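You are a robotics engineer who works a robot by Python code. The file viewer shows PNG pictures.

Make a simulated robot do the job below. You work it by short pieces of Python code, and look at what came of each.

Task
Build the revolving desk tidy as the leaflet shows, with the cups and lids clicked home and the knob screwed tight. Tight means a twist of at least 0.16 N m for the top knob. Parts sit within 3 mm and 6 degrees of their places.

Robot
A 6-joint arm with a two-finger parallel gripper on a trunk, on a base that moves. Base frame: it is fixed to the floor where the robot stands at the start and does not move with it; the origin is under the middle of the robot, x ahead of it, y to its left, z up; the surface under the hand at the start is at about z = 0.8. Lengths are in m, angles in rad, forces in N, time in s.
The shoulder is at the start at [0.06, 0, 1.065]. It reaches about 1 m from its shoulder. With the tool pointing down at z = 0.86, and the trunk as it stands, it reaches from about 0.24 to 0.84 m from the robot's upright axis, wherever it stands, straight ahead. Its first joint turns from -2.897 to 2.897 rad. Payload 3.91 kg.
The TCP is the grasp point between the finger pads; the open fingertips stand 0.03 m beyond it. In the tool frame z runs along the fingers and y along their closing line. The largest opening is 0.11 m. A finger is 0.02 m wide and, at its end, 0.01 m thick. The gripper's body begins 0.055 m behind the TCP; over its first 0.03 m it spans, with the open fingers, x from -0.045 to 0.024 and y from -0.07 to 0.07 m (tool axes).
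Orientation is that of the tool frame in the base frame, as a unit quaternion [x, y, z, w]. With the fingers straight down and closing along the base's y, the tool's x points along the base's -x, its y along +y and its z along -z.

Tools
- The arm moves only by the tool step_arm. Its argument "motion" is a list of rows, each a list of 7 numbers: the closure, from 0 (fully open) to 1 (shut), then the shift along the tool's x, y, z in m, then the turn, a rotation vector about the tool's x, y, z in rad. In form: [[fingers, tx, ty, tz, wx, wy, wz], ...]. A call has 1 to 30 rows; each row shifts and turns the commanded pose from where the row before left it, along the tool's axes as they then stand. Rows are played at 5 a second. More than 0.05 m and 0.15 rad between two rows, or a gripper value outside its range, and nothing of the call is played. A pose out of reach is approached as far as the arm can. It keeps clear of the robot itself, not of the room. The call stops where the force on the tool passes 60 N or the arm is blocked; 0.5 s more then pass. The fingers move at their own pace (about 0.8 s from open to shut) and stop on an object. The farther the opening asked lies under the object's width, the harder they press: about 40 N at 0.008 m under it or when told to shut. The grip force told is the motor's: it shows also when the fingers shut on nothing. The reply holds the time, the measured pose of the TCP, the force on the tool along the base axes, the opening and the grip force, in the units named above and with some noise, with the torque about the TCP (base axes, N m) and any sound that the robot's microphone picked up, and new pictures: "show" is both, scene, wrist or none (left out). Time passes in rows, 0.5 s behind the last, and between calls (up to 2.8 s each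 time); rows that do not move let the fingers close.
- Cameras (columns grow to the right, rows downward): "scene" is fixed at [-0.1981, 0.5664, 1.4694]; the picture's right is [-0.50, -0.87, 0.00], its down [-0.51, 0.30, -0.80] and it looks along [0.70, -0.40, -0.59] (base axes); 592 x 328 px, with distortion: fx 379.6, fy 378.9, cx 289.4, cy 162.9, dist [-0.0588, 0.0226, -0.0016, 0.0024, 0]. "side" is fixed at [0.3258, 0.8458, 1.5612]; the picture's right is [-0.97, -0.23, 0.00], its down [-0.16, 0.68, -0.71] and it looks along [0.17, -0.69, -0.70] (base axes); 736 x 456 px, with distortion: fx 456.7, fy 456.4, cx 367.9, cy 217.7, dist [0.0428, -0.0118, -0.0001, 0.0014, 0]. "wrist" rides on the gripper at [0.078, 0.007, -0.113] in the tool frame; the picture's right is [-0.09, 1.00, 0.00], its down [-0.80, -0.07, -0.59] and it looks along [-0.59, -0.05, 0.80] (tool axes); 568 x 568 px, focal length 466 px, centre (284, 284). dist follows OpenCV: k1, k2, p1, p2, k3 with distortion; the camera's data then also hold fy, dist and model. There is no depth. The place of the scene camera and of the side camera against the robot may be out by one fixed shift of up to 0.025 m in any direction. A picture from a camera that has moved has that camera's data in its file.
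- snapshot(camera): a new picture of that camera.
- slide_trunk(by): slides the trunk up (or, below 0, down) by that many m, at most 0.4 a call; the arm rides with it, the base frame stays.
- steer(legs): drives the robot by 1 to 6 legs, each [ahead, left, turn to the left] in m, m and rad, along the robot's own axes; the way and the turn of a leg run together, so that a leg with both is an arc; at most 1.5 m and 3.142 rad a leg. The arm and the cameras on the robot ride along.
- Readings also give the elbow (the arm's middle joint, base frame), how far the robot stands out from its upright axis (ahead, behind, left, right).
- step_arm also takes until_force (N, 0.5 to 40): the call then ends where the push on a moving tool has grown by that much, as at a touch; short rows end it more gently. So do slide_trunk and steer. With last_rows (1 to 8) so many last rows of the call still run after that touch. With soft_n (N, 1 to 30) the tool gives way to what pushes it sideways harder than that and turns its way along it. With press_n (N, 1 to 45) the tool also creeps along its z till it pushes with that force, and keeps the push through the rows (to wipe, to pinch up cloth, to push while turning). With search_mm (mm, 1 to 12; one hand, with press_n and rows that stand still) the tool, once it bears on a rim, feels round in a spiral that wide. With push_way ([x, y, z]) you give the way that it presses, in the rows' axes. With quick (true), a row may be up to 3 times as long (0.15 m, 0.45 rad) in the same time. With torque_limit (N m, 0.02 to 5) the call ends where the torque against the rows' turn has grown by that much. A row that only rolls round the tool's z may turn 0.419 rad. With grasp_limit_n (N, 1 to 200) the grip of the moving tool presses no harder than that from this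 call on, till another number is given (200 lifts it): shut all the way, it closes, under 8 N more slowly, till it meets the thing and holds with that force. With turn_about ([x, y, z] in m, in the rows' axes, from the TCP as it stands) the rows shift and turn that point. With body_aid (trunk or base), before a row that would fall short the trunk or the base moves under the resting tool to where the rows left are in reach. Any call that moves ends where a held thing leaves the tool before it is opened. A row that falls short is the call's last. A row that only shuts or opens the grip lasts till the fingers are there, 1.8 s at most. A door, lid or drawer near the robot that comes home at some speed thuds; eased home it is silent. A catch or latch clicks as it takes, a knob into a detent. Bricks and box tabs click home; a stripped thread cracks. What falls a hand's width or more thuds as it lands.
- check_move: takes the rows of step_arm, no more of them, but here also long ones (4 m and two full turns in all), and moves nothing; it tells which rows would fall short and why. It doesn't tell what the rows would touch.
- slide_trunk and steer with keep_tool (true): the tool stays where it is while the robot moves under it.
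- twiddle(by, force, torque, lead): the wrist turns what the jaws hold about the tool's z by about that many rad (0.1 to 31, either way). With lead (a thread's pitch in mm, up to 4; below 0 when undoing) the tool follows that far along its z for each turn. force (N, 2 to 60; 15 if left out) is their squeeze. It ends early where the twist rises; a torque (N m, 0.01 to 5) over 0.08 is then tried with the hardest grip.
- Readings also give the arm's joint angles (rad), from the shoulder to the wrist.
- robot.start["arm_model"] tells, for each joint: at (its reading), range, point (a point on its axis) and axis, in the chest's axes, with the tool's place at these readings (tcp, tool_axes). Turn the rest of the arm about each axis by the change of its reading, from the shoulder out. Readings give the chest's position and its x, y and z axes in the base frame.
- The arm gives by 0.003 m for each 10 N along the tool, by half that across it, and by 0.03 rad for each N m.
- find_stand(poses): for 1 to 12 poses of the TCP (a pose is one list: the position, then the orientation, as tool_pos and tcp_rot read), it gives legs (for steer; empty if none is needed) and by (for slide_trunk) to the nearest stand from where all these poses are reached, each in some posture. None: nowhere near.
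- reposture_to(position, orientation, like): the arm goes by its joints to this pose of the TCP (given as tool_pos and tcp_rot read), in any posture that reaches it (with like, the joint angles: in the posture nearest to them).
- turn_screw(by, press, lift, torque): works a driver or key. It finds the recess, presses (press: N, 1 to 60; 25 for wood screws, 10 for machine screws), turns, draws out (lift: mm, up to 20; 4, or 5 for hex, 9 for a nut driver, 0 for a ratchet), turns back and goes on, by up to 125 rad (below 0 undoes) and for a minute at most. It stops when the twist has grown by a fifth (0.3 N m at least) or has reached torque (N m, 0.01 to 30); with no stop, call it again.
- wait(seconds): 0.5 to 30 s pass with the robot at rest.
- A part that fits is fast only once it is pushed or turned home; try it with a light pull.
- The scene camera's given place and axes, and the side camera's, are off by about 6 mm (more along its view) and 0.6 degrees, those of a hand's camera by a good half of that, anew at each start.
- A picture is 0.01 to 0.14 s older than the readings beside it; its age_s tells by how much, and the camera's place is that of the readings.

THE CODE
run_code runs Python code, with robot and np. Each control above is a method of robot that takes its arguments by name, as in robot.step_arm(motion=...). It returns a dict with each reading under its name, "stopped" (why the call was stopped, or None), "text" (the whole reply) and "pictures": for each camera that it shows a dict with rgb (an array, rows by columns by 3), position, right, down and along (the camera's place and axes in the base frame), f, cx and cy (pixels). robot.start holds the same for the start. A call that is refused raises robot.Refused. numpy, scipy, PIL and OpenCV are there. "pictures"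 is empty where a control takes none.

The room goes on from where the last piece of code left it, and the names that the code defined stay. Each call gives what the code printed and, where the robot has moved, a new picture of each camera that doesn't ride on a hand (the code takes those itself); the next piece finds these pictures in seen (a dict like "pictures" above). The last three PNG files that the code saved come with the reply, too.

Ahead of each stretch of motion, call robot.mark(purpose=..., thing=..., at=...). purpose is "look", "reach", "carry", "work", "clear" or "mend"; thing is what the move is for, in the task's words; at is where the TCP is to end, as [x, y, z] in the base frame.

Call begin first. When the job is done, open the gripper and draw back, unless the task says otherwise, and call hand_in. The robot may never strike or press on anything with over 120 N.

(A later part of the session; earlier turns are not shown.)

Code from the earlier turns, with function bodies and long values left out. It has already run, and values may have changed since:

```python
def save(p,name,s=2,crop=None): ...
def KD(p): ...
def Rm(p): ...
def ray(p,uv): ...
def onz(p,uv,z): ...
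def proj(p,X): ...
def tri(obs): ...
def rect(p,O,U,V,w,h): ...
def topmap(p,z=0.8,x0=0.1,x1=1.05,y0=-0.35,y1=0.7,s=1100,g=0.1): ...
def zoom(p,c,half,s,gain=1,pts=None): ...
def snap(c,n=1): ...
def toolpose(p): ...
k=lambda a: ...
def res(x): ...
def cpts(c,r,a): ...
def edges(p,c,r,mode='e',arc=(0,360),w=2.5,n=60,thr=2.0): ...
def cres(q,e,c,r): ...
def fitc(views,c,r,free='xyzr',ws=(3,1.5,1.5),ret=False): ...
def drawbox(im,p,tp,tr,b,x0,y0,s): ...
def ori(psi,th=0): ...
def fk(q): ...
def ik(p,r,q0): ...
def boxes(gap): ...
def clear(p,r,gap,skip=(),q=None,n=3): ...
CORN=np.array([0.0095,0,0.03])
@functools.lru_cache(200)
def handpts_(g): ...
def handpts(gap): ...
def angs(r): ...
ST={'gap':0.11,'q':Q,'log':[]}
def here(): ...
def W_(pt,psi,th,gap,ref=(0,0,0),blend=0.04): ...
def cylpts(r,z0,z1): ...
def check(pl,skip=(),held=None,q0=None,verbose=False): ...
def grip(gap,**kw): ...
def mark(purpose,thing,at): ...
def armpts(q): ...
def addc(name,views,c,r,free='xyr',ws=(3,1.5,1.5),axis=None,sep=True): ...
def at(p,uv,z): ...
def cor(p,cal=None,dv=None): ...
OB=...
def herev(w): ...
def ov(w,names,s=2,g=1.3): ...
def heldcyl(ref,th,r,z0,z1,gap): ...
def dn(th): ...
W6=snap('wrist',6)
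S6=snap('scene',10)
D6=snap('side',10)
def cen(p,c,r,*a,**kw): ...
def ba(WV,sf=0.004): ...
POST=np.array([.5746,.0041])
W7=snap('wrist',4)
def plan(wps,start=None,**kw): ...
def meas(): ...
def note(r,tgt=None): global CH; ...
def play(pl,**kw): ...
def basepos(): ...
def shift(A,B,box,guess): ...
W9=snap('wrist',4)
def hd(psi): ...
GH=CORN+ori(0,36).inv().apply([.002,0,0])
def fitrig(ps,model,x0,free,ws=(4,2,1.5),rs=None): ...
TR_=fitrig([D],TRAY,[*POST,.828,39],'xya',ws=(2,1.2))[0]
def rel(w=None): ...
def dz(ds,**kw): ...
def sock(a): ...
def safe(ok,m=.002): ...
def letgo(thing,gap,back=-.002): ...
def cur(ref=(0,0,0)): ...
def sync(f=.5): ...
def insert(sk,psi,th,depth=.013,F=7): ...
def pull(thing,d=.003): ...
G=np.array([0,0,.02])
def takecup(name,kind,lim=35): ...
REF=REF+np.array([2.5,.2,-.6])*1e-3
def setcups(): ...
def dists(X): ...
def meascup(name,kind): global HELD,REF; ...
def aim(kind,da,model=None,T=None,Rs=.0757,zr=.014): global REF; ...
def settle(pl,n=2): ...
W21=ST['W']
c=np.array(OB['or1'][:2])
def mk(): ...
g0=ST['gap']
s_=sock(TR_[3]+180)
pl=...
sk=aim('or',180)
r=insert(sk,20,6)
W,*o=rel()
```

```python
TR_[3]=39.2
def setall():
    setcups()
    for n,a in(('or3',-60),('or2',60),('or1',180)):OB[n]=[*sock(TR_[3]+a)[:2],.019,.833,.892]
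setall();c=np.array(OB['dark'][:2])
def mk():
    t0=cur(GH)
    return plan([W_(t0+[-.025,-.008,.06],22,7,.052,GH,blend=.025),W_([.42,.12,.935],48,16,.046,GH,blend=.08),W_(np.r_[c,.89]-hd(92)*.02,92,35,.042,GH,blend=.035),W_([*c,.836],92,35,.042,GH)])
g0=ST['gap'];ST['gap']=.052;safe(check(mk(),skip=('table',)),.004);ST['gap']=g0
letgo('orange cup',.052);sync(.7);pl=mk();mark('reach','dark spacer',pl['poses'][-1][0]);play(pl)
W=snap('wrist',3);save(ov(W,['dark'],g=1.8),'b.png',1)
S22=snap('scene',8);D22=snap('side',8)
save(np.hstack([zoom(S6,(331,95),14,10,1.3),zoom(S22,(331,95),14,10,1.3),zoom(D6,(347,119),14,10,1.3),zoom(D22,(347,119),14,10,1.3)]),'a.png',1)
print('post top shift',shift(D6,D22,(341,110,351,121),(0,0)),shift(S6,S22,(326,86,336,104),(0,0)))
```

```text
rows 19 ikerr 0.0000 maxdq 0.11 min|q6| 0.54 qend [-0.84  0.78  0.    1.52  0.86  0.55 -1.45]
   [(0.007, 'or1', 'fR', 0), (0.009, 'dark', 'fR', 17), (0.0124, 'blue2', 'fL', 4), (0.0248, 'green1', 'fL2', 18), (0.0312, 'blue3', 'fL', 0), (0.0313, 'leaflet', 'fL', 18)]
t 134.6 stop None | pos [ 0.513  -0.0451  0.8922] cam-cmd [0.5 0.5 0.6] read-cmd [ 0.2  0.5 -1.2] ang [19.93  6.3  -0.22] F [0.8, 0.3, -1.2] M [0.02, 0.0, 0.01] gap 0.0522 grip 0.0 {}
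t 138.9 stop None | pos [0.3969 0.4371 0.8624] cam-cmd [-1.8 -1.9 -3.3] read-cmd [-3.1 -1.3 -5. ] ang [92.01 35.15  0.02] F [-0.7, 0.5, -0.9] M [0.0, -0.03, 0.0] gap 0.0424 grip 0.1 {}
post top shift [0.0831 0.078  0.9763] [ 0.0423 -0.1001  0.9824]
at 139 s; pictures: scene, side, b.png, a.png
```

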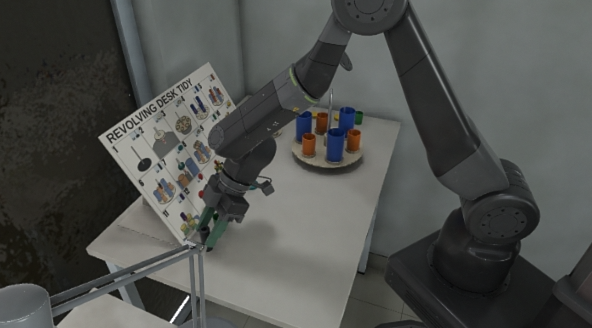

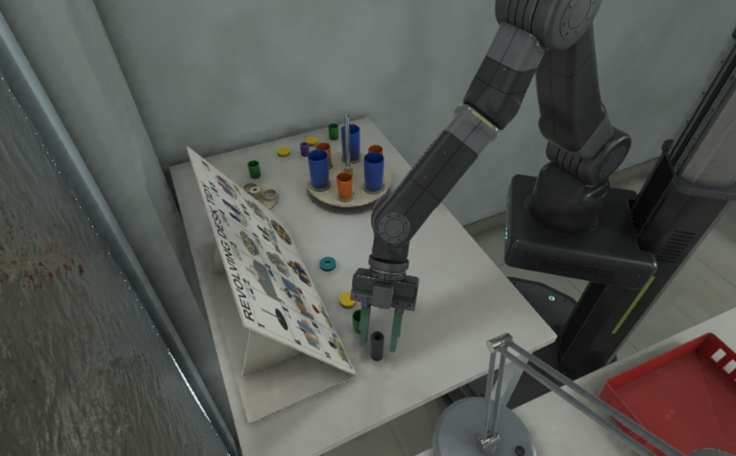

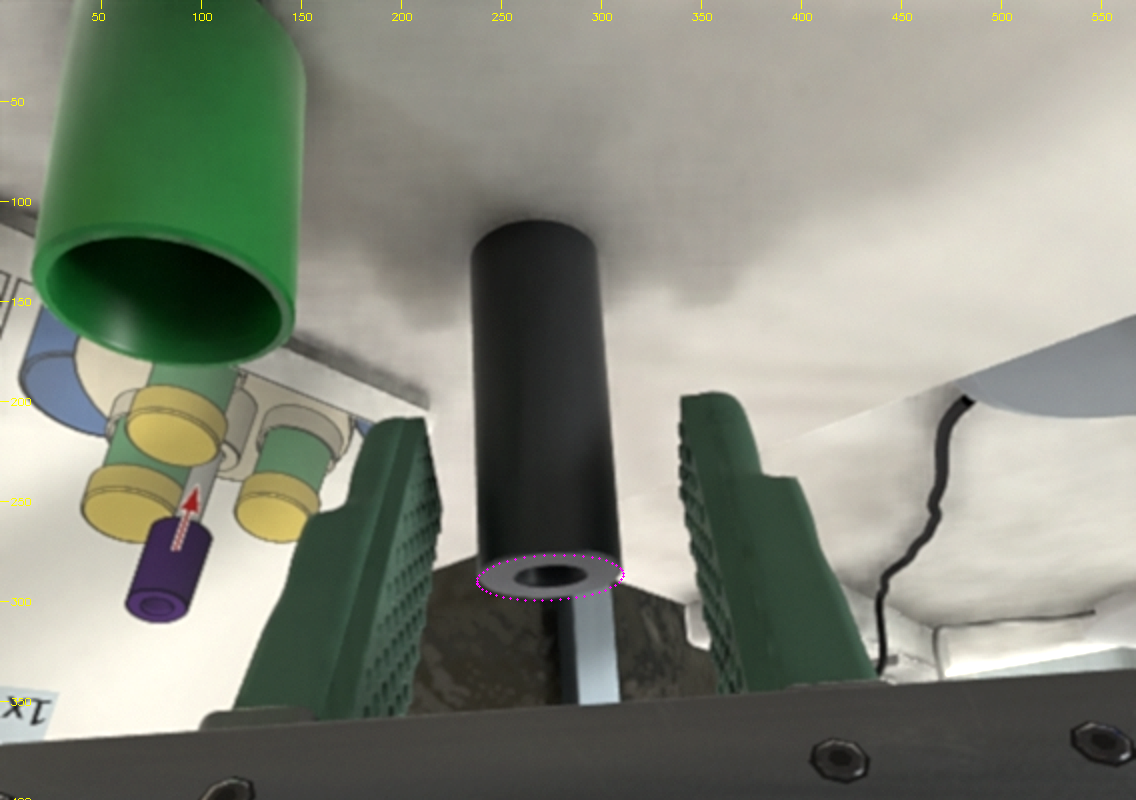

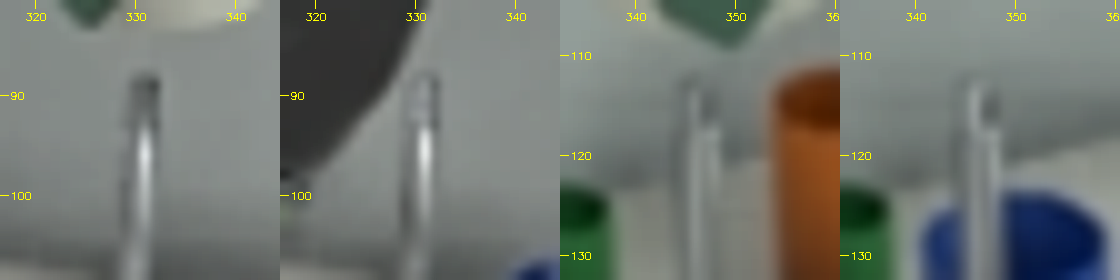

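```python
print('green1',fitc([(W,(0,1,0))],[*OB['green1'][:2],.841],.013,'xyr',ws=(8,4,1.5)))
r=grip(.012,grasp_limit_n=30);assert abs(r['finger_gap']-.0228)<.003
W=snap('wrist',5);p,rr=here()
SP=[(0,0,.061,.0117,'e',(-80,80)),(0,0,.061,.006,'+'),(0,0,0,.012,'+',(-85,85))]
x=fitrig([W],SP,[*(c+hd(182)*.0015)[:2] ,.8015,0] if False else [c[0]-.0015,c[1],.8015,0],'xy',ws=(7,4,2));y=fitrig([W],SP,x[0],'xyz',ws=(2,1.5));print(x,y)
REF=rr.inv().apply((x[0][:3]+y[0][:3])/2-p);print(REF,rr.inv().apply(x[0][:3]-p),rr.inv().apply(y[0][:3]-p));assert abs(REF[1])<.001
HELD=heldcyl(REF,35,.012,0,.061,.024);del OB['dark'];sync(.5)
pl=settle(plan([W_(cur(REF)+[0,-.02,.09],90,35,.012,REF,blend=.05),W_([.53,.08,1.04],40,35,.012,REF,blend=.05),W_([*POST,1.037],30,35,.012,REF,blend=.012),W_([*POST,1.026],30,35,.012,REF)]))
safe(check(pl,held=HELD,skip=('table',)),.008);mark('carry','dark spacer',W_([*POST,.867],30,35,0,REF));play(pl)
W23=snap('wrist',5);S23=snap('scene',8);D23=snap('side',8);p,rr=here();b=p+rr.apply(REF);print(b)
a=np.linspace(0,6.28,24);P_=np.vstack([cpts(b,.012,a),cpts([*POST,1.0143],.0038,a)])
save(zoom(W23,(268,100),70,6,1.5,proj(cor(W23),P_)),'a.png',1)
save(np.hstack([zoom(S23,(331,85),16,18,1.3,proj(cor(S23),P_)),zoom(D23,(347,108),16,18,1.3,proj(cor(D23),P_))]),'b.png',1)
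```

```text
green1 (array([0.4421, 0.4005, 0.841 , 0.013 ]), 0.13, 52)
t 140.8 stop None | pos [0.3989 0.4375 0.8631] cam-cmd [-0.8 -1.3 -3.6] read-cmd [-0.2 -1.1 -3.2] ang [92.08 35.14 -0.01] F [0.8, -0.3, 0.0] M [0.01, -0.02, 0.01] gap 0.0226 grip 27.8 {'mean force': [0.11, 0.05, 0.35]}
(array([0.3982, 0.4501, 0.8015, 0.    , 0.    ]), 0.58, 180) (array([0.3981, 0.4512, 0.8009, 0.    , 0.    ]), 0.11, 180)
[0.0246 0.     0.0576] [ 0.0249 -0.      0.0571] [0.0243 0.     0.0582]
rows 20 ikerr 0.0000 maxdq 0.09 min|q6| 0.56 qend [ 0.    0.3   0.    1.56  0.42  0.78 -0.75]
   [(0.0127, 'post', 'held', 17), (0.032, 'green1', 'fL', 0), (0.0324, 'green1', 'held', 1), (0.037, 'leaflet', 'held', 0), (0.0436, 'post', 'fR', 17), (0.0454, 'leaflet', 'fL', 0)]
t 145.5 stop None | pos [ 0.5628 -0.0019  1.0881] cam-cmd [-0.7  0.7  1.8] read-cmd [-0.5  0.5 -0.9] ang [30.15 35.17 -0.15] F [-0.2, -0.4, -0.9] M [-0.01, 0.0, -0.01] gap 0.0226 grip 27.7 {'mean force': [0.07, -0.31, -0.3]}
[0.5741 0.0048 1.0278]
at 146 s; pictures: scene, side, a.png, b.png
```

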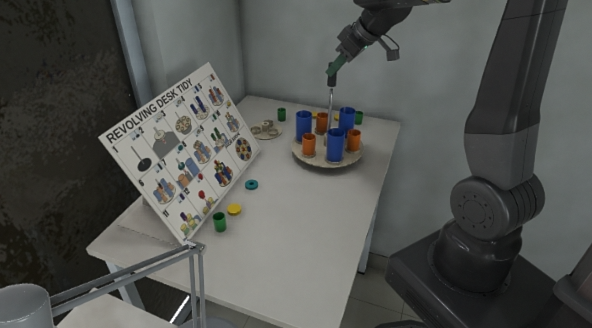

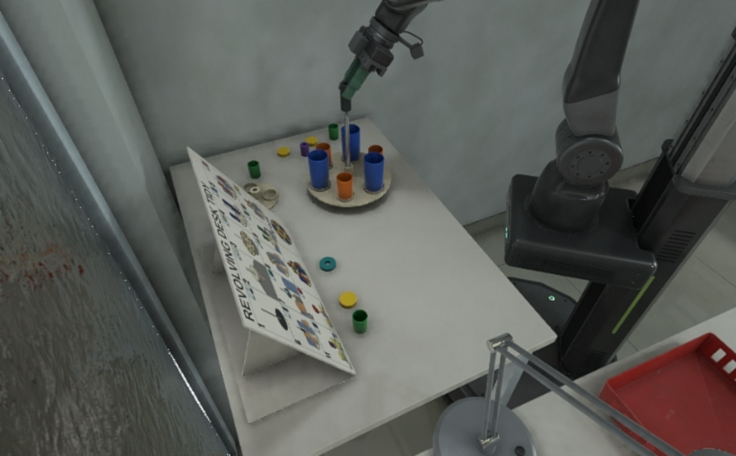

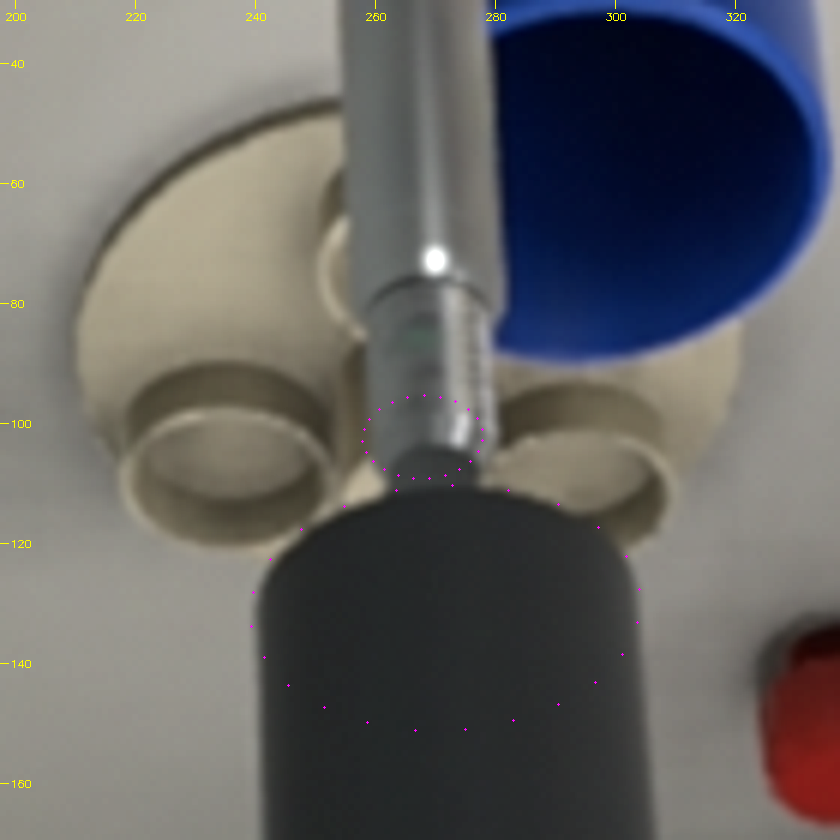

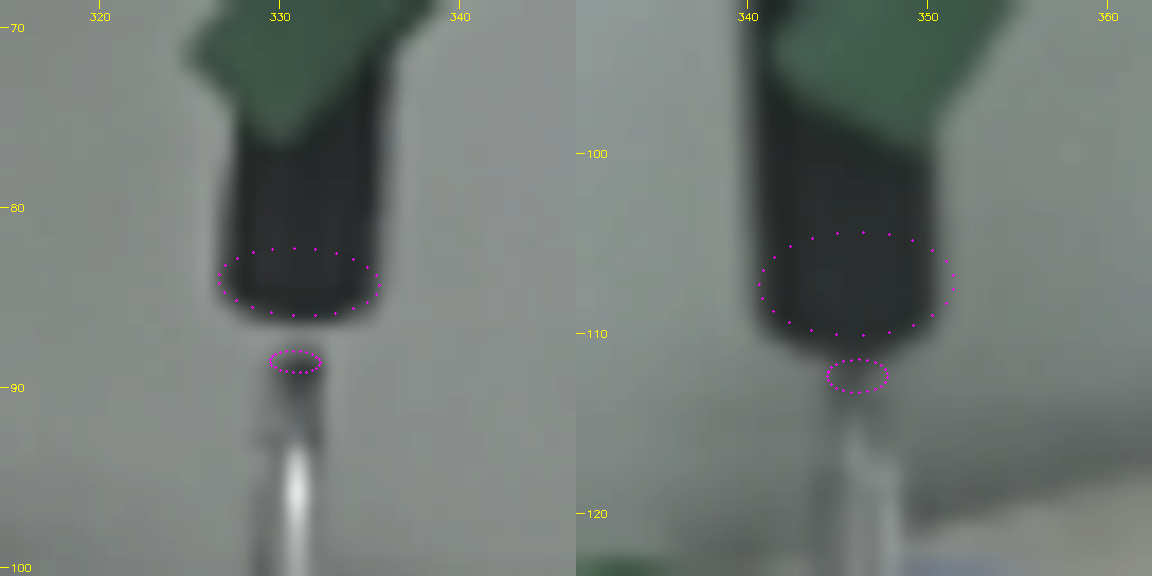

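```python
ST['PC']=np.array([.5749,.0044,1.026])-ST['RC'].apply(REF)
pl=plan([W_([.5746,.004,1.016],30,35,.012,REF,blend=0),W_([.5746,.0036,.864],30,35,.012,REF)],v=.0075,ease=(1.5,2));check(pl,skip=('table',))
r=play(pl,until_force=6);print('foot',meas()+ST['RC'].apply(REF))
W=snap('wrist',3);save(ov(W,['hub'],g=1.5),'b.png',1)
```

```text
rows 24 ikerr 0.0000 maxdq 0.03 min|q6| 0.46 qend [ 0.04  0.56  0.    1.7   0.76  0.46 -1.18]
   [(0.0006, 'post', 'fR', 18), (0.0211, 'blue2', 'fR2', 23), (0.0265, 'blue3', 'fL2', 23), (0.0283, 'hub', 'fL', 23), (0.0389, 'blue1', 'fR', 20), (0.0392, 'or3', 'fL', 23)]
t 152.8 stop stopped in row 24: the force on the tool changed by as much as was asked; the commanded pose now lies on the row's line, as far along as the tool got | pos [ 0.562  -0.0015  0.9303] cam-cmd [-1.2  1.4 -0.3] read-cmd [-1.5  1.6 -0.5] ang [30.08 35.08 -0.08] F [0.3, -1.4, -0.3] M [0.05, -0.02, -0.05] gap 0.0226 grip 27.3 {}
foot [0.5732 0.005  0.869 ]
at 153 s; pictures: scene, side, b.png
```

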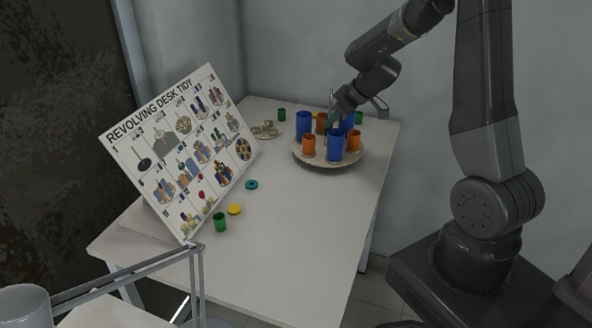

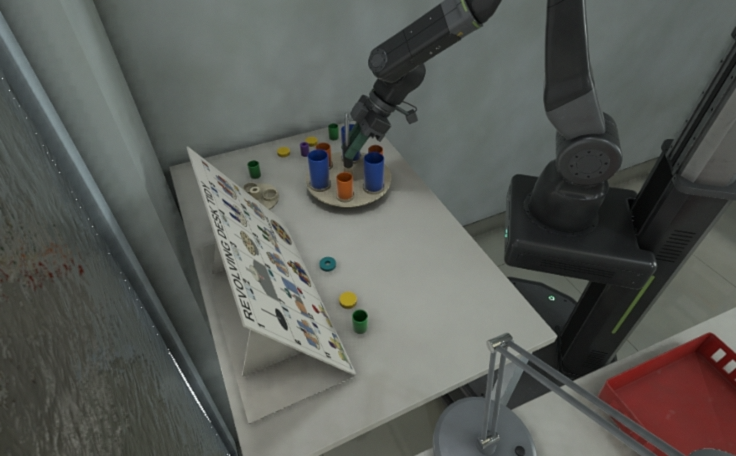

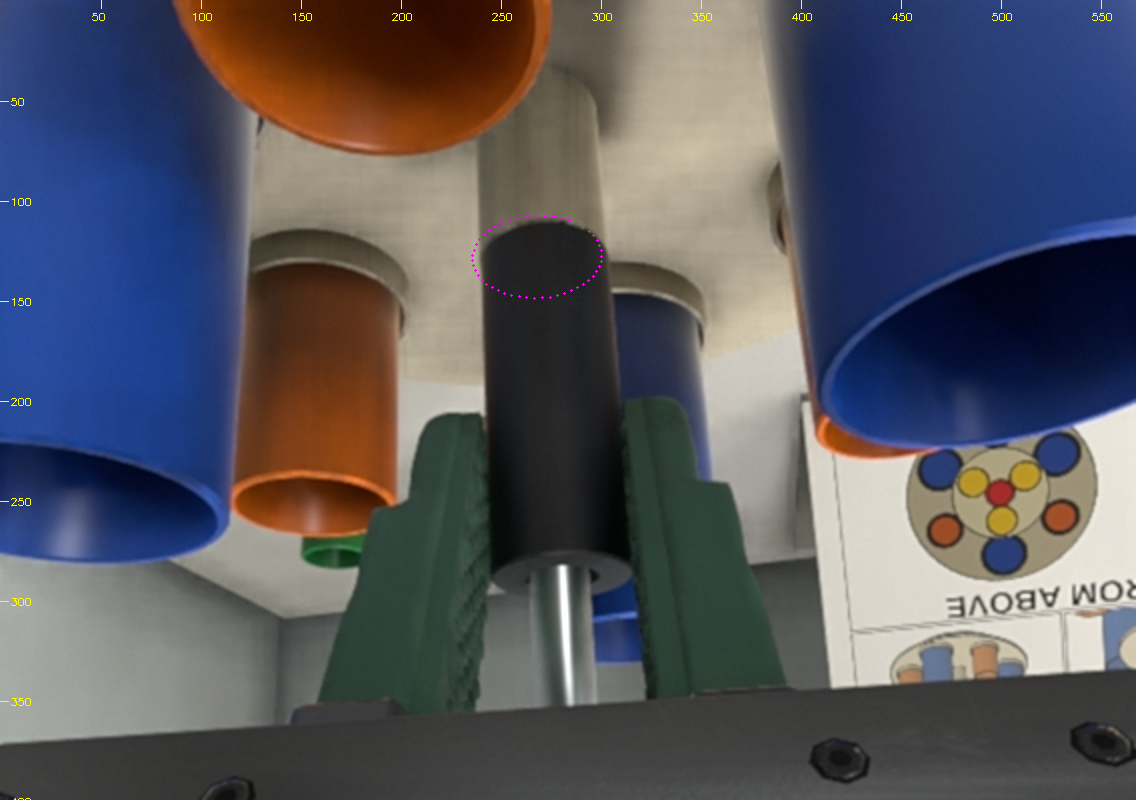

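```python
OB['dark']=[*POST,.012,.868,.9295];OB['post'][4]=1.0155;c=np.array(OB['teal'][:2])
GT=CORN+ori(0,30).inv().apply([.0025,0,0])
def mk():
    t0=cur(GT)
    return settle(plan([W_(t0-hd(30)*.055+[0,0,.055],32,35,.04,GT,blend=.025),W_([.505,.13,.945],50,32,.048,GT,blend=.05),W_(np.r_[c,.865]-hd(62)*.012,62,30,.05,GT,blend=.035),W_([*c,.816],62,30,.05,GT)],v=.036),1)
g0=ST['gap'];ST['gap']=.04;safe(check(mk(),skip=('table',)),.004);ST['gap']=g0
mark('clear','dark spacer',ST['PC']);grip(.04);sync(.7);pl=mk();mark('reach','teal washer',W_([*c,.803],62,30,0,GT));play(pl)
W=snap('wrist',3);save(ov(W,['teal'],g=1.3),'b.png',1)
TE=[(0,0,.008,.0177,(1,0,-.6),(95,265)),(0,0,.008,.006,'+',(-100,100)),(0,0,0,.018,(1,0,-.3),(-85,85))]
x=fitrig([W],TE,[*c,.8015,0],'xy',ws=(7,4,2));y=fitrig([W],TE,x[0],'xyz',ws=(2,1.5));print(x,y)
```

```text
rows 15 ikerr 0.0000 maxdq 0.08 min|q6| 0.45 qend [-0.48  0.79  0.    1.55  0.71  0.45 -1.19]
   [(0.0076, 'dark', 'fR', 0), (0.0098, 'teal', 'fR', 13), (0.0126, 'blue2', 'fR', 1), (0.0146, 'post', 'fR', 0), (0.0167, 'blue3', 'fL', 0), (0.0229, 'leaflet', 'fL', 13)]
t 153.5 stop None | pos [ 0.5627 -0.0009  0.9308] cam-cmd [-0.7  2.2  0.5] read-cmd [-0.7  1.9 -0.3] ang [30.01 35.09 -0.04] F [0.1, -0.7, 0.3] M [0.0, -0.02, 0.01] gap 0.0395 grip 0.2 {'mean force': [0.34, -0.77, -0.24]}
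t 157.3 stop None | pos [0.5453 0.2599 0.8472] cam-cmd [ 0.9 -0.9  0.3] read-cmd [ 1.5 -1.2 -0.1] ang [61.99 30.03  0.17] F [-0.4, -1.4, 0.3] M [0.0, 0.05, 0.03] gap 0.0505 grip 0.0 {}
(array([0.5476, 0.2693, 0.8015, 0.    , 0.    ]), 0.4, 180) (array([0.5481, 0.2702, 0.8006, 0.    , 0.    ]), 0.21, 180)
at 157 s; pictures: scene, side, b.png
```

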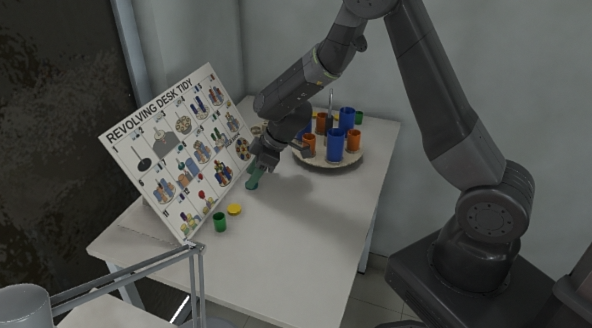

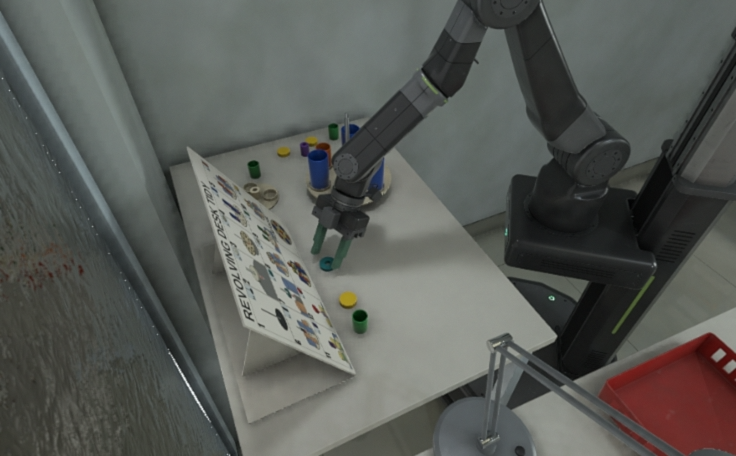

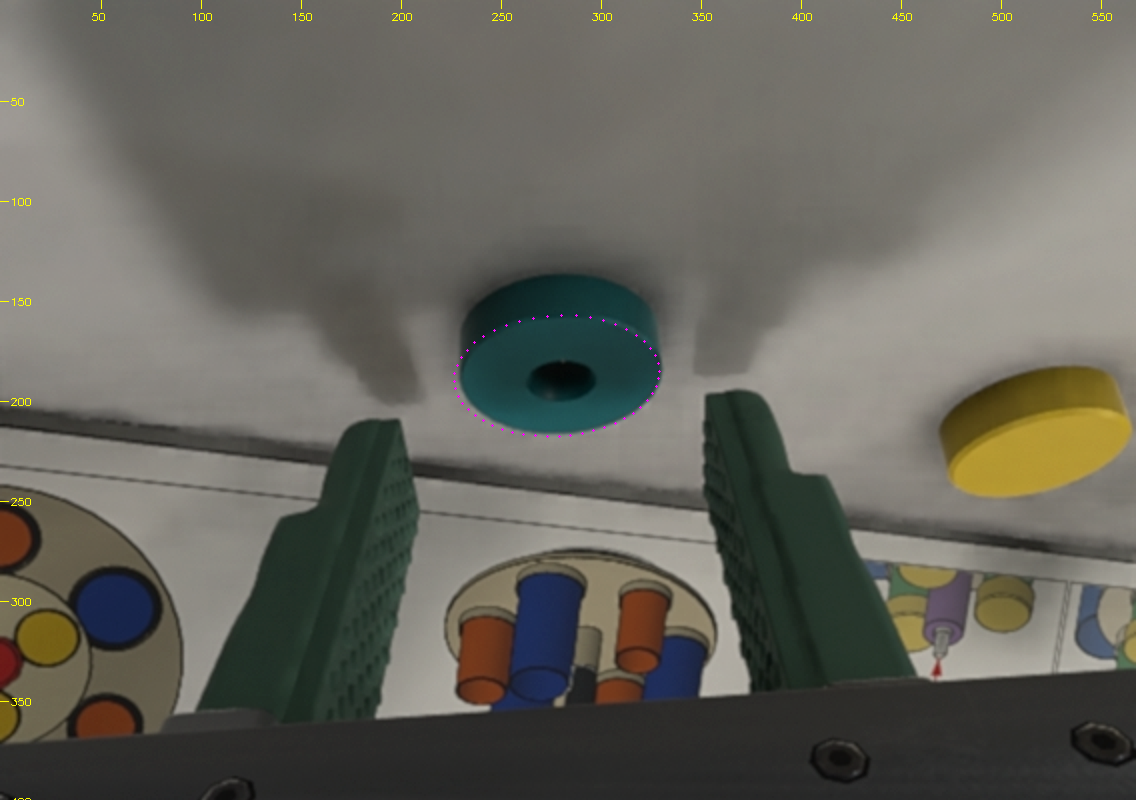

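```python
W24=W
print('lid1',fitc([(W,(-1,-1,2),(100,260))],[*OB['lid1'][:2],.8105],.017,'xy',ws=(6,3,1.5)),fitc([(W,(-1,-1,2),(-80,80))],[*OB['lid1'][:2],.8012],.0175,'xy',ws=(6,3,1.5)))
c=(x[0][:2]+y[0][:2])/2;ST['PC']=here()[0]
play(plan([W_([*c,.8026],62,30,.05,GT)],v=.005),until_force=4)
r=grip(.024,grasp_limit_n=20);assert abs(r['finger_gap']-.0345)<.003
W=snap('wrist',5);p,rr=here()
x=fitrig([W],TE,[*c,.8015,0],'xy',ws=(7,4,2));y=fitrig([W],TE,x[0],'xyz',ws=(2,1.5));print(x,y)
REF=rr.inv().apply((x[0][:3]+y[0][:3])/2-p);print(REF,rr.inv().apply(x[0][:3]-p),rr.inv().apply(y[0][:3]-p));assert abs(REF[1])<.001
HELD=heldcyl(REF,30,.018,0,.008,.036);del OB['teal'];sync(.5)
pl=settle(plan([W_(cur(REF)+[0,-.005,.07],62,30,.024,REF,blend=.04),W_([.55,.08,1.035],36,30,.024,REF,blend=.045),W_([*POST,1.04],30,30,.024,REF,blend=.012),W_([*POST,1.031],30,30,.024,REF)]))
safe(check(pl,held=HELD,skip=('table',)),.008);mark('carry','teal washer',W_([*POST,.93],30,30,0,REF));play(pl)
def overpost(r_,h=0):
    W=snap('wrist',5);S=snap('scene',8);D=snap('side',8);p,rr=here();b=p+rr.apply(REF);print('foot',b)
    a=np.linspace(0,6.28,24);P_=np.vstack([cpts(b,r_,a),cpts(b+[0,0,h],r_,a),cpts([*POST,1.0143],.0038,a)])
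    save(zoom(W,(272,150),90,5,1.5,proj(cor(W),P_)),'a.png',1)
    save(np.hstack([zoom(S,(331,85),16,18,1.3,proj(cor(S),P_)),zoom(D,(347,108),16,18,1.3,proj(cor(D),P_))]),'b.png',1);return W,S,D,b
W,S,D,b=overpost(.018,.008)
```

```text
lid1 (array([0.4802, 0.351 , 0.8105, 0.017 ]), 0.11, 60) (array([0.4801, 0.3489, 0.8012, 0.0175]), 0.11, 60)
t 158.7 stop None | pos [0.5416 0.2606 0.8344] cam-cmd [-1.6 -0.6  1.3] read-cmd [-2.2 -1.  -0. ] ang [61.86 30.02  0.07] F [-0.1, 0.7, 0.2] M [-0.01, -0.01, -0.01] gap 0.0505 grip 0.0 {}
t 160.1 stop None | pos [0.5421 0.2608 0.8345] cam-cmd [-0.9 -0.3  1.6] read-cmd [-2.  -0.9  0.1] ang [61.96 30.21  0.07] F [-0.4, -0.3, 0.3] M [0.01, 0.01, 0.01] gap 0.0341 grip 19.5 {'mean force': [0.05, 0.14, -0.1]}
(array([0.548 , 0.2712, 0.8015, 0.    , 0.    ]), 0.45, 176) (array([0.5475, 0.2704, 0.8021, 0.    , 0.    ]), 0.3, 166)
[ 0.0073 -0.0001  0.0341] [ 0.007  -0.0001  0.0346] [ 0.0076 -0.      0.0336]
rows 15 ikerr 0.0000 maxdq 0.09 min|q6| 0.45 qend [-0.02  0.34  0.    1.56  0.34  0.8  -0.69]
   [(0.0163, 'post', 'held', 12), (0.0223, 'post', 'fL', 12), (0.0259, 'leaflet', 'held', 0), (0.0268, 'leaflet', 'fL', 0), (0.058, 'lid1', 'fR', 0), (0.0668, 'blue2', 'cam', 1)]
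t 164.0 stop None | pos [ 0.5635 -0.003   1.0644] cam-cmd [-2.  -1.9  0.5] read-cmd [-1.4 -1.4 -0.8] ang [30.04 29.95 -0.02] F [-0.5, -0.2, 0.7] M [-0.01, -0.01, -0.01] gap 0.034 grip 19.5 {'mean force': [0.06, -0.24, -0.23]}
foot [0.5726 0.0022 1.0315]
at 164 s; pictures: scene, side, a.png, b.png
```

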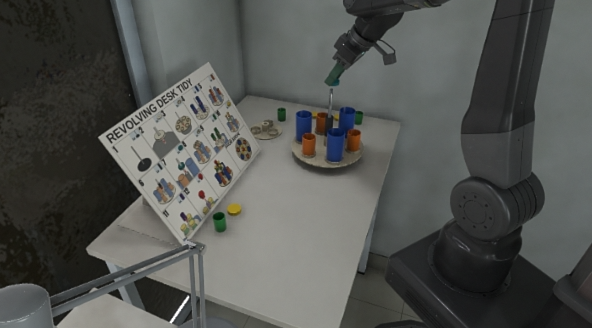

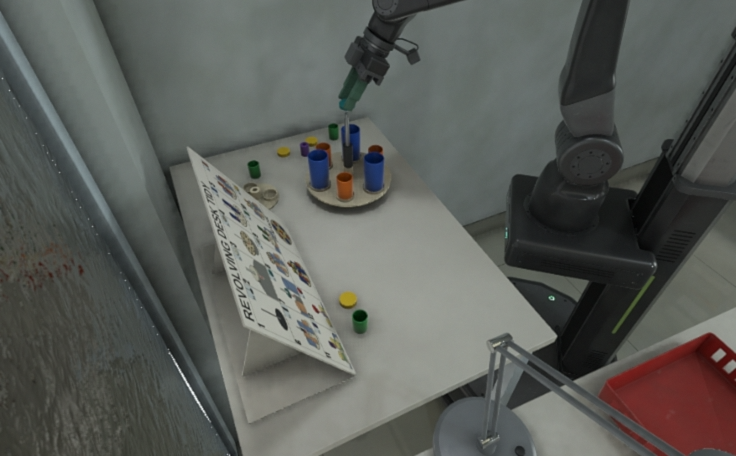

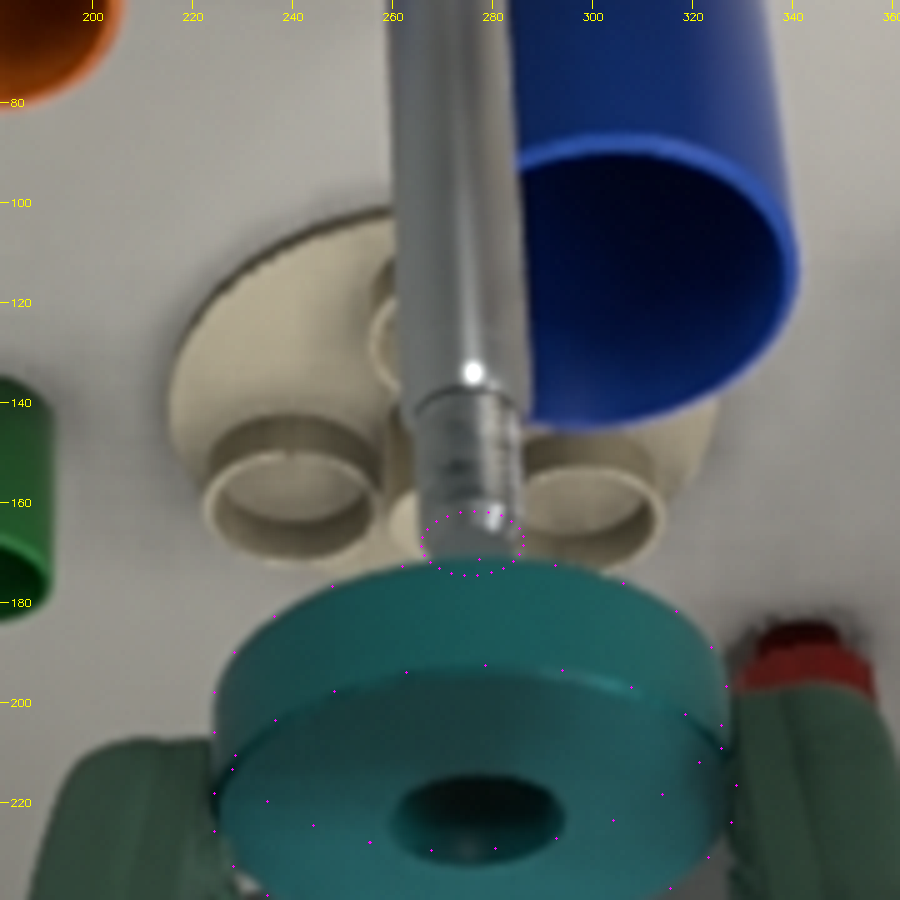

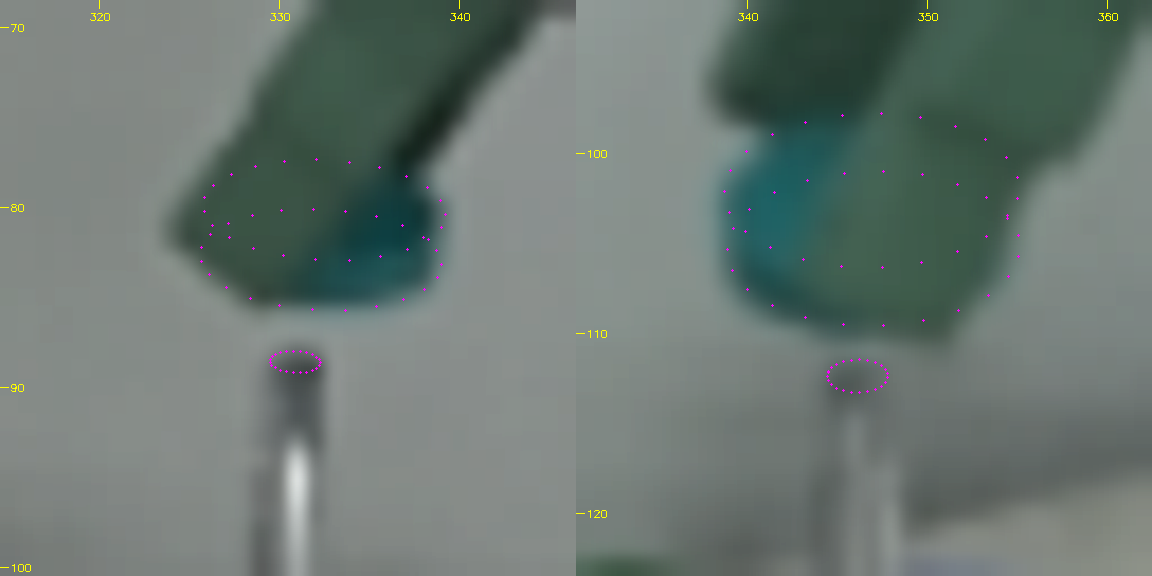

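```python
OB['lid1'][:2]=[.4806,.3498]
ST['PC']=np.array([.5733,.0028,1.031])-ST['RC'].apply(REF)
pl=plan([W_([.5746,.0039,1.022],30,30,.024,REF,blend=.003),W_([.5747,.0036,.926],30,30,.024,REF)],v=.006,ease=(1.5,2));check(pl,skip=('table',))
r=play(pl,until_force=5);print('foot',meas()+ST['RC'].apply(REF))
W=snap('wrist',3);save(ov(W,['dark'],g=1.5),'b.png',1)
```

```text
rows 19 ikerr 0.0000 maxdq 0.01 min|q6| 0.55 qend [-0.02  0.5   0.    1.67  0.48  0.55 -0.86]
   [(0.0003, 'dark', 'fR', 18), (0.0066, 'post', 'fR', 16), (0.0304, 'blue3', 'fL', 18), (0.0335, 'blue2', 'fR', 18), (0.042, 'blue1', 'fR', 18), (0.0534, 'or2', 'fR', 18)]
t 166.0 stop stopped in row 7: the force on the tool changed by as much as was asked; the commanded pose now lies on the row's line, as far along as the tool got | pos [0.5656 0.0006 1.0355] cam-cmd [0.3 2.5 1.2] read-cmd [ 0.4  2.  -2. ] ang [30.08 29.9   0.03] F [-0.1, -0.9, -0.3] M [-0.03, 0.03, 0.02] gap 0.034 grip 19.6 {}
foot [0.575  0.0059 1.0023]
at 166 s; pictures: scene, side, b.png
```

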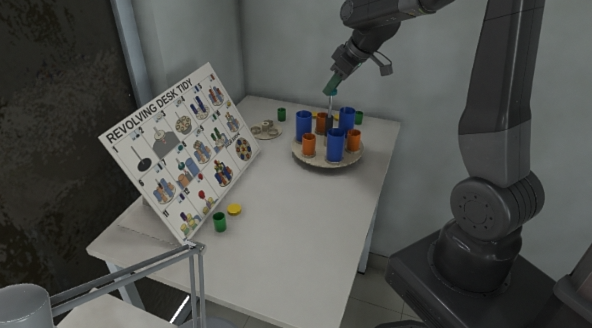

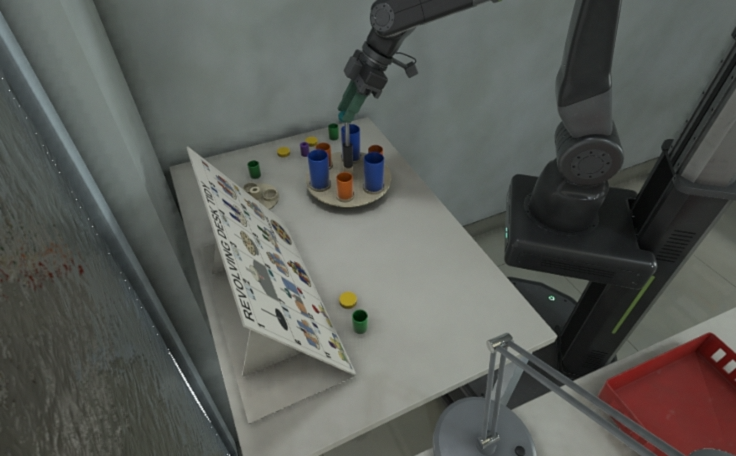

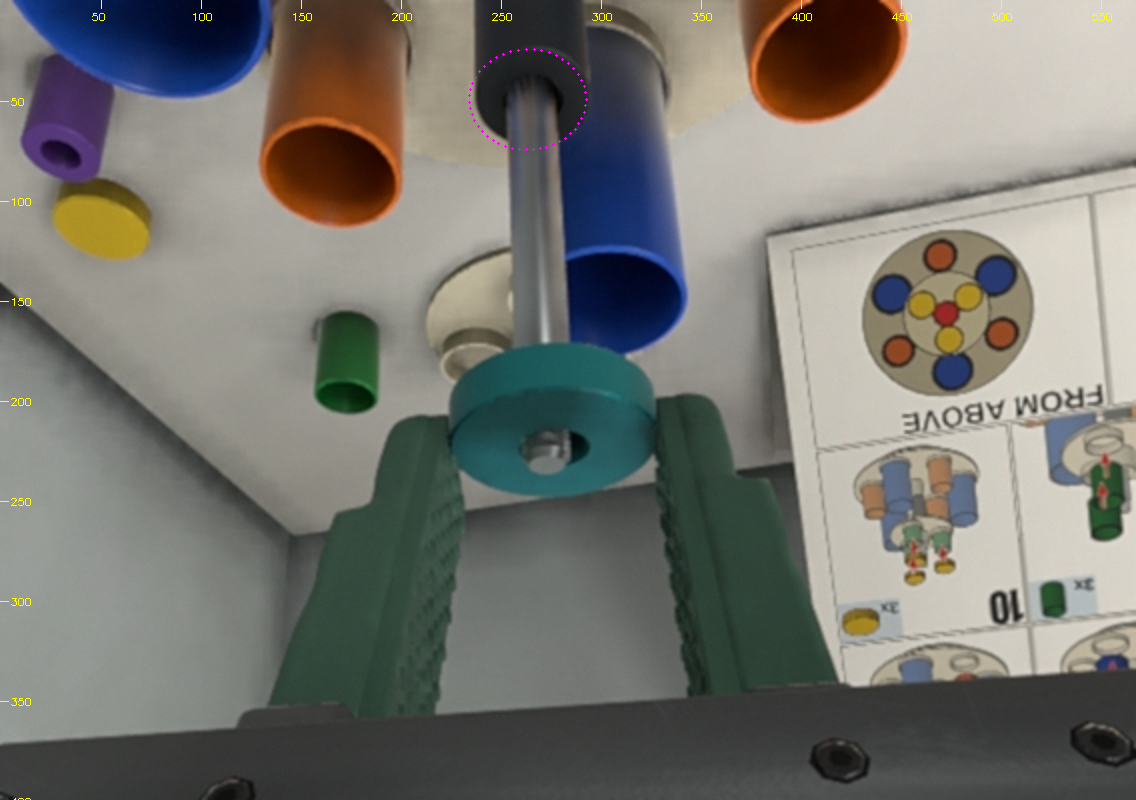

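```python
b=cur(REF);t=b[:2]-hd(120)[:2]*.0015-hd(30)[:2]*.0004
pl=plan([W_([*t,b[2]+.0005],30,30,.024,REF,blend=0),W_([*t,.926],30,30,.024,REF)],v=.006,ease=(4,2))
r=play(pl,until_force=5);print('foot',meas()+ST['RC'].apply(REF))
W=snap('wrist',3);save(ov(W,['dark'],g=1.5),'b.png',1)
```

```text
t 169.7 stop stopped in row 14: the force on the tool changed by as much as was asked; the commanded pose now lies on the row's line, as far along as the tool got | pos [ 0.5668 -0.0014  0.9729] cam-cmd [1.1 1.9 0.1] read-cmd [ 1.2  1.6 -0.9] ang [30.07 29.94  0.11] F [-2.0, 2.4, -1.0] M [0.07, 0.06, 0.0] gap 0.034 grip 19.5 {}
foot [0.5762 0.0039 0.9398]
at 170 s; pictures: scene, side, b.png
```

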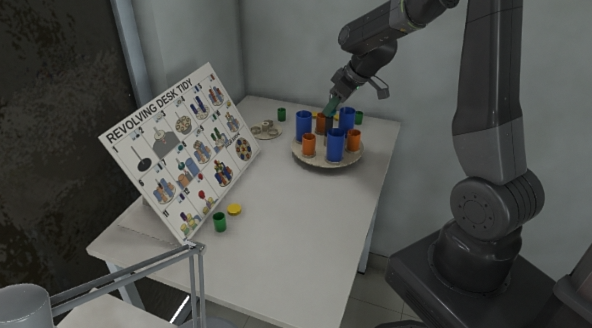

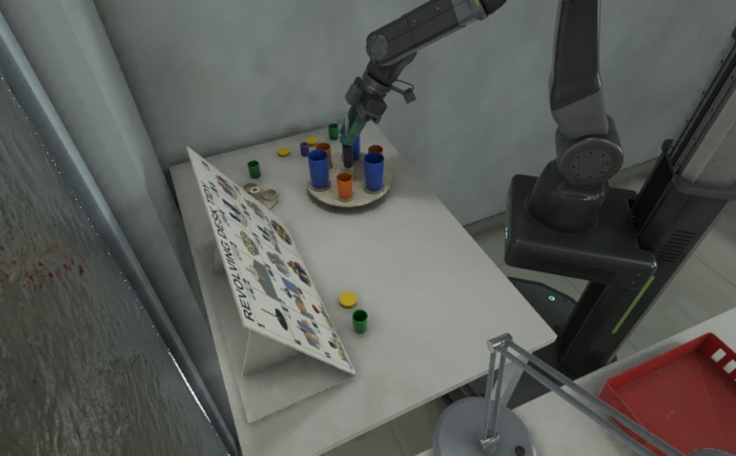

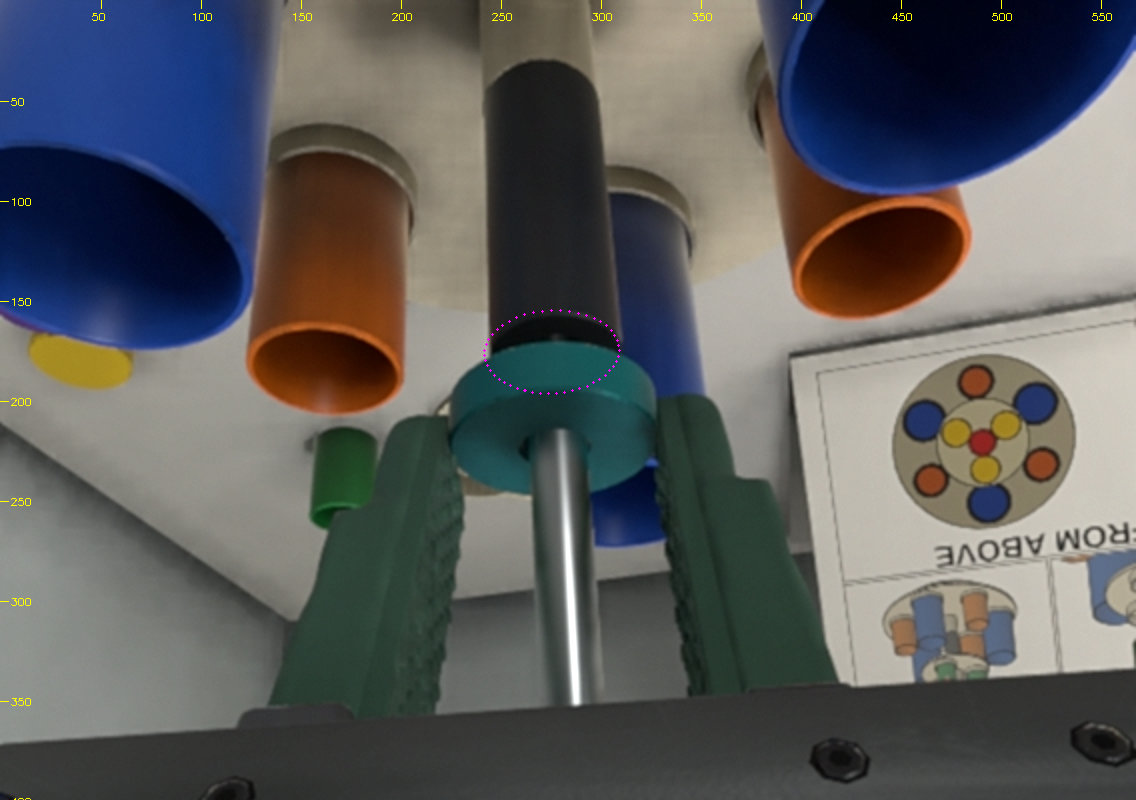

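```python
b=cur(REF);t=b[:2]+[-.0007,.0007]
r=play(plan([W_([*t,b[2]-.003],30,30,.024,REF,blend=0),W_([*t,.926],30,30,.024,REF)],v=.005,ease=(1.5,2)),until_force=7);print('foot',meas()+ST['RC'].apply(REF))
W=snap('wrist',3);save(ov(W,['dark'],s=1.5,g=1.5),'b.png',1)
c=np.array(OB['shub'][:2])
for uv in[(297,87),(326,122)]:
    x=fitc([(W6,'r')],at(W6,uv,.8165),.017,'xyr');d=x[0][:2]-c;print(x,np.hypot(*d),np.degrees(np.arctan2(d[1],d[0])))
STR=[(.034,a,.015,.0168,'r') for a in(0,120,240)]
for ws_ in([W6],[W7],[W23],[W21],[W6,W7,W21,W23]):print(fitrig(ws_,STR,[*c,.8015,-152],'xyaR',ws=(4,2,1.2)))
x=fitrig([W6,W7,W21,W23,W9],STR,[*c,.8015,-152],'xyzaR',ws=(4,2,1.2));print(x)
save(np.hstack([zoom(W6,(297,100),60,5,1.3,proj(cor(W6),fitrig.pts)),zoom(W21,(508,205),60,5,1.3,proj(cor(W21),fitrig.pts))]),'a.png',1)
print(fitc([(W6,'e'),(W7,'e'),(W21,'e')],[*c,.806],.055,'zr'))
```

```text
t 170.9 stop None | pos [ 0.5665 -0.0016  0.9635] cam-cmd [1.5 1.1 4.6] read-cmd [1.6 0.6 3.3] ang [30.09 30.24 -0.21] F [-0.5, -0.6, 4.2] M [0.03, -0.04, 0.01] gap 0.034 grip 19.6 {}
foot [0.5759 0.0037 0.9304]
(array([0.7492, 0.0958, 0.8165, 0.0172]), 0.09, 60) 0.03644591692623616 -161.91388932101393
(array([0.7881, 0.1396, 0.8165, 0.0172]), 0.08, 60) 0.03278468359348167 82.5128492002083
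(array([   0.7812,    0.1066,    0.8015, -161.3411,   -0.0002]), 0.33, 156)
(array([   0.7825,    0.1068,    0.8015, -161.7149,    0.    ]), 0.3, 146)
(array([   0.7843,    0.1078,    0.8015, -160.9398,    0.0005]), 0.33, 120)
(array([   0.7825,    0.1052,    0.8015, -161.9251,    0.0002]), 0.37, 101)
(array([   0.7823,    0.1066,    0.8015, -161.1398,    0.0001]), 0.44, 438)
(array([   0.7837,    0.1073,    0.8004, -160.561 ,    0.0002]), 0.49, 517)
(array([0.7838, 0.1071, 0.8047, 0.0547]), 0.44, 104)
at 171 s; pictures: scene, side, b.png, a.png
```

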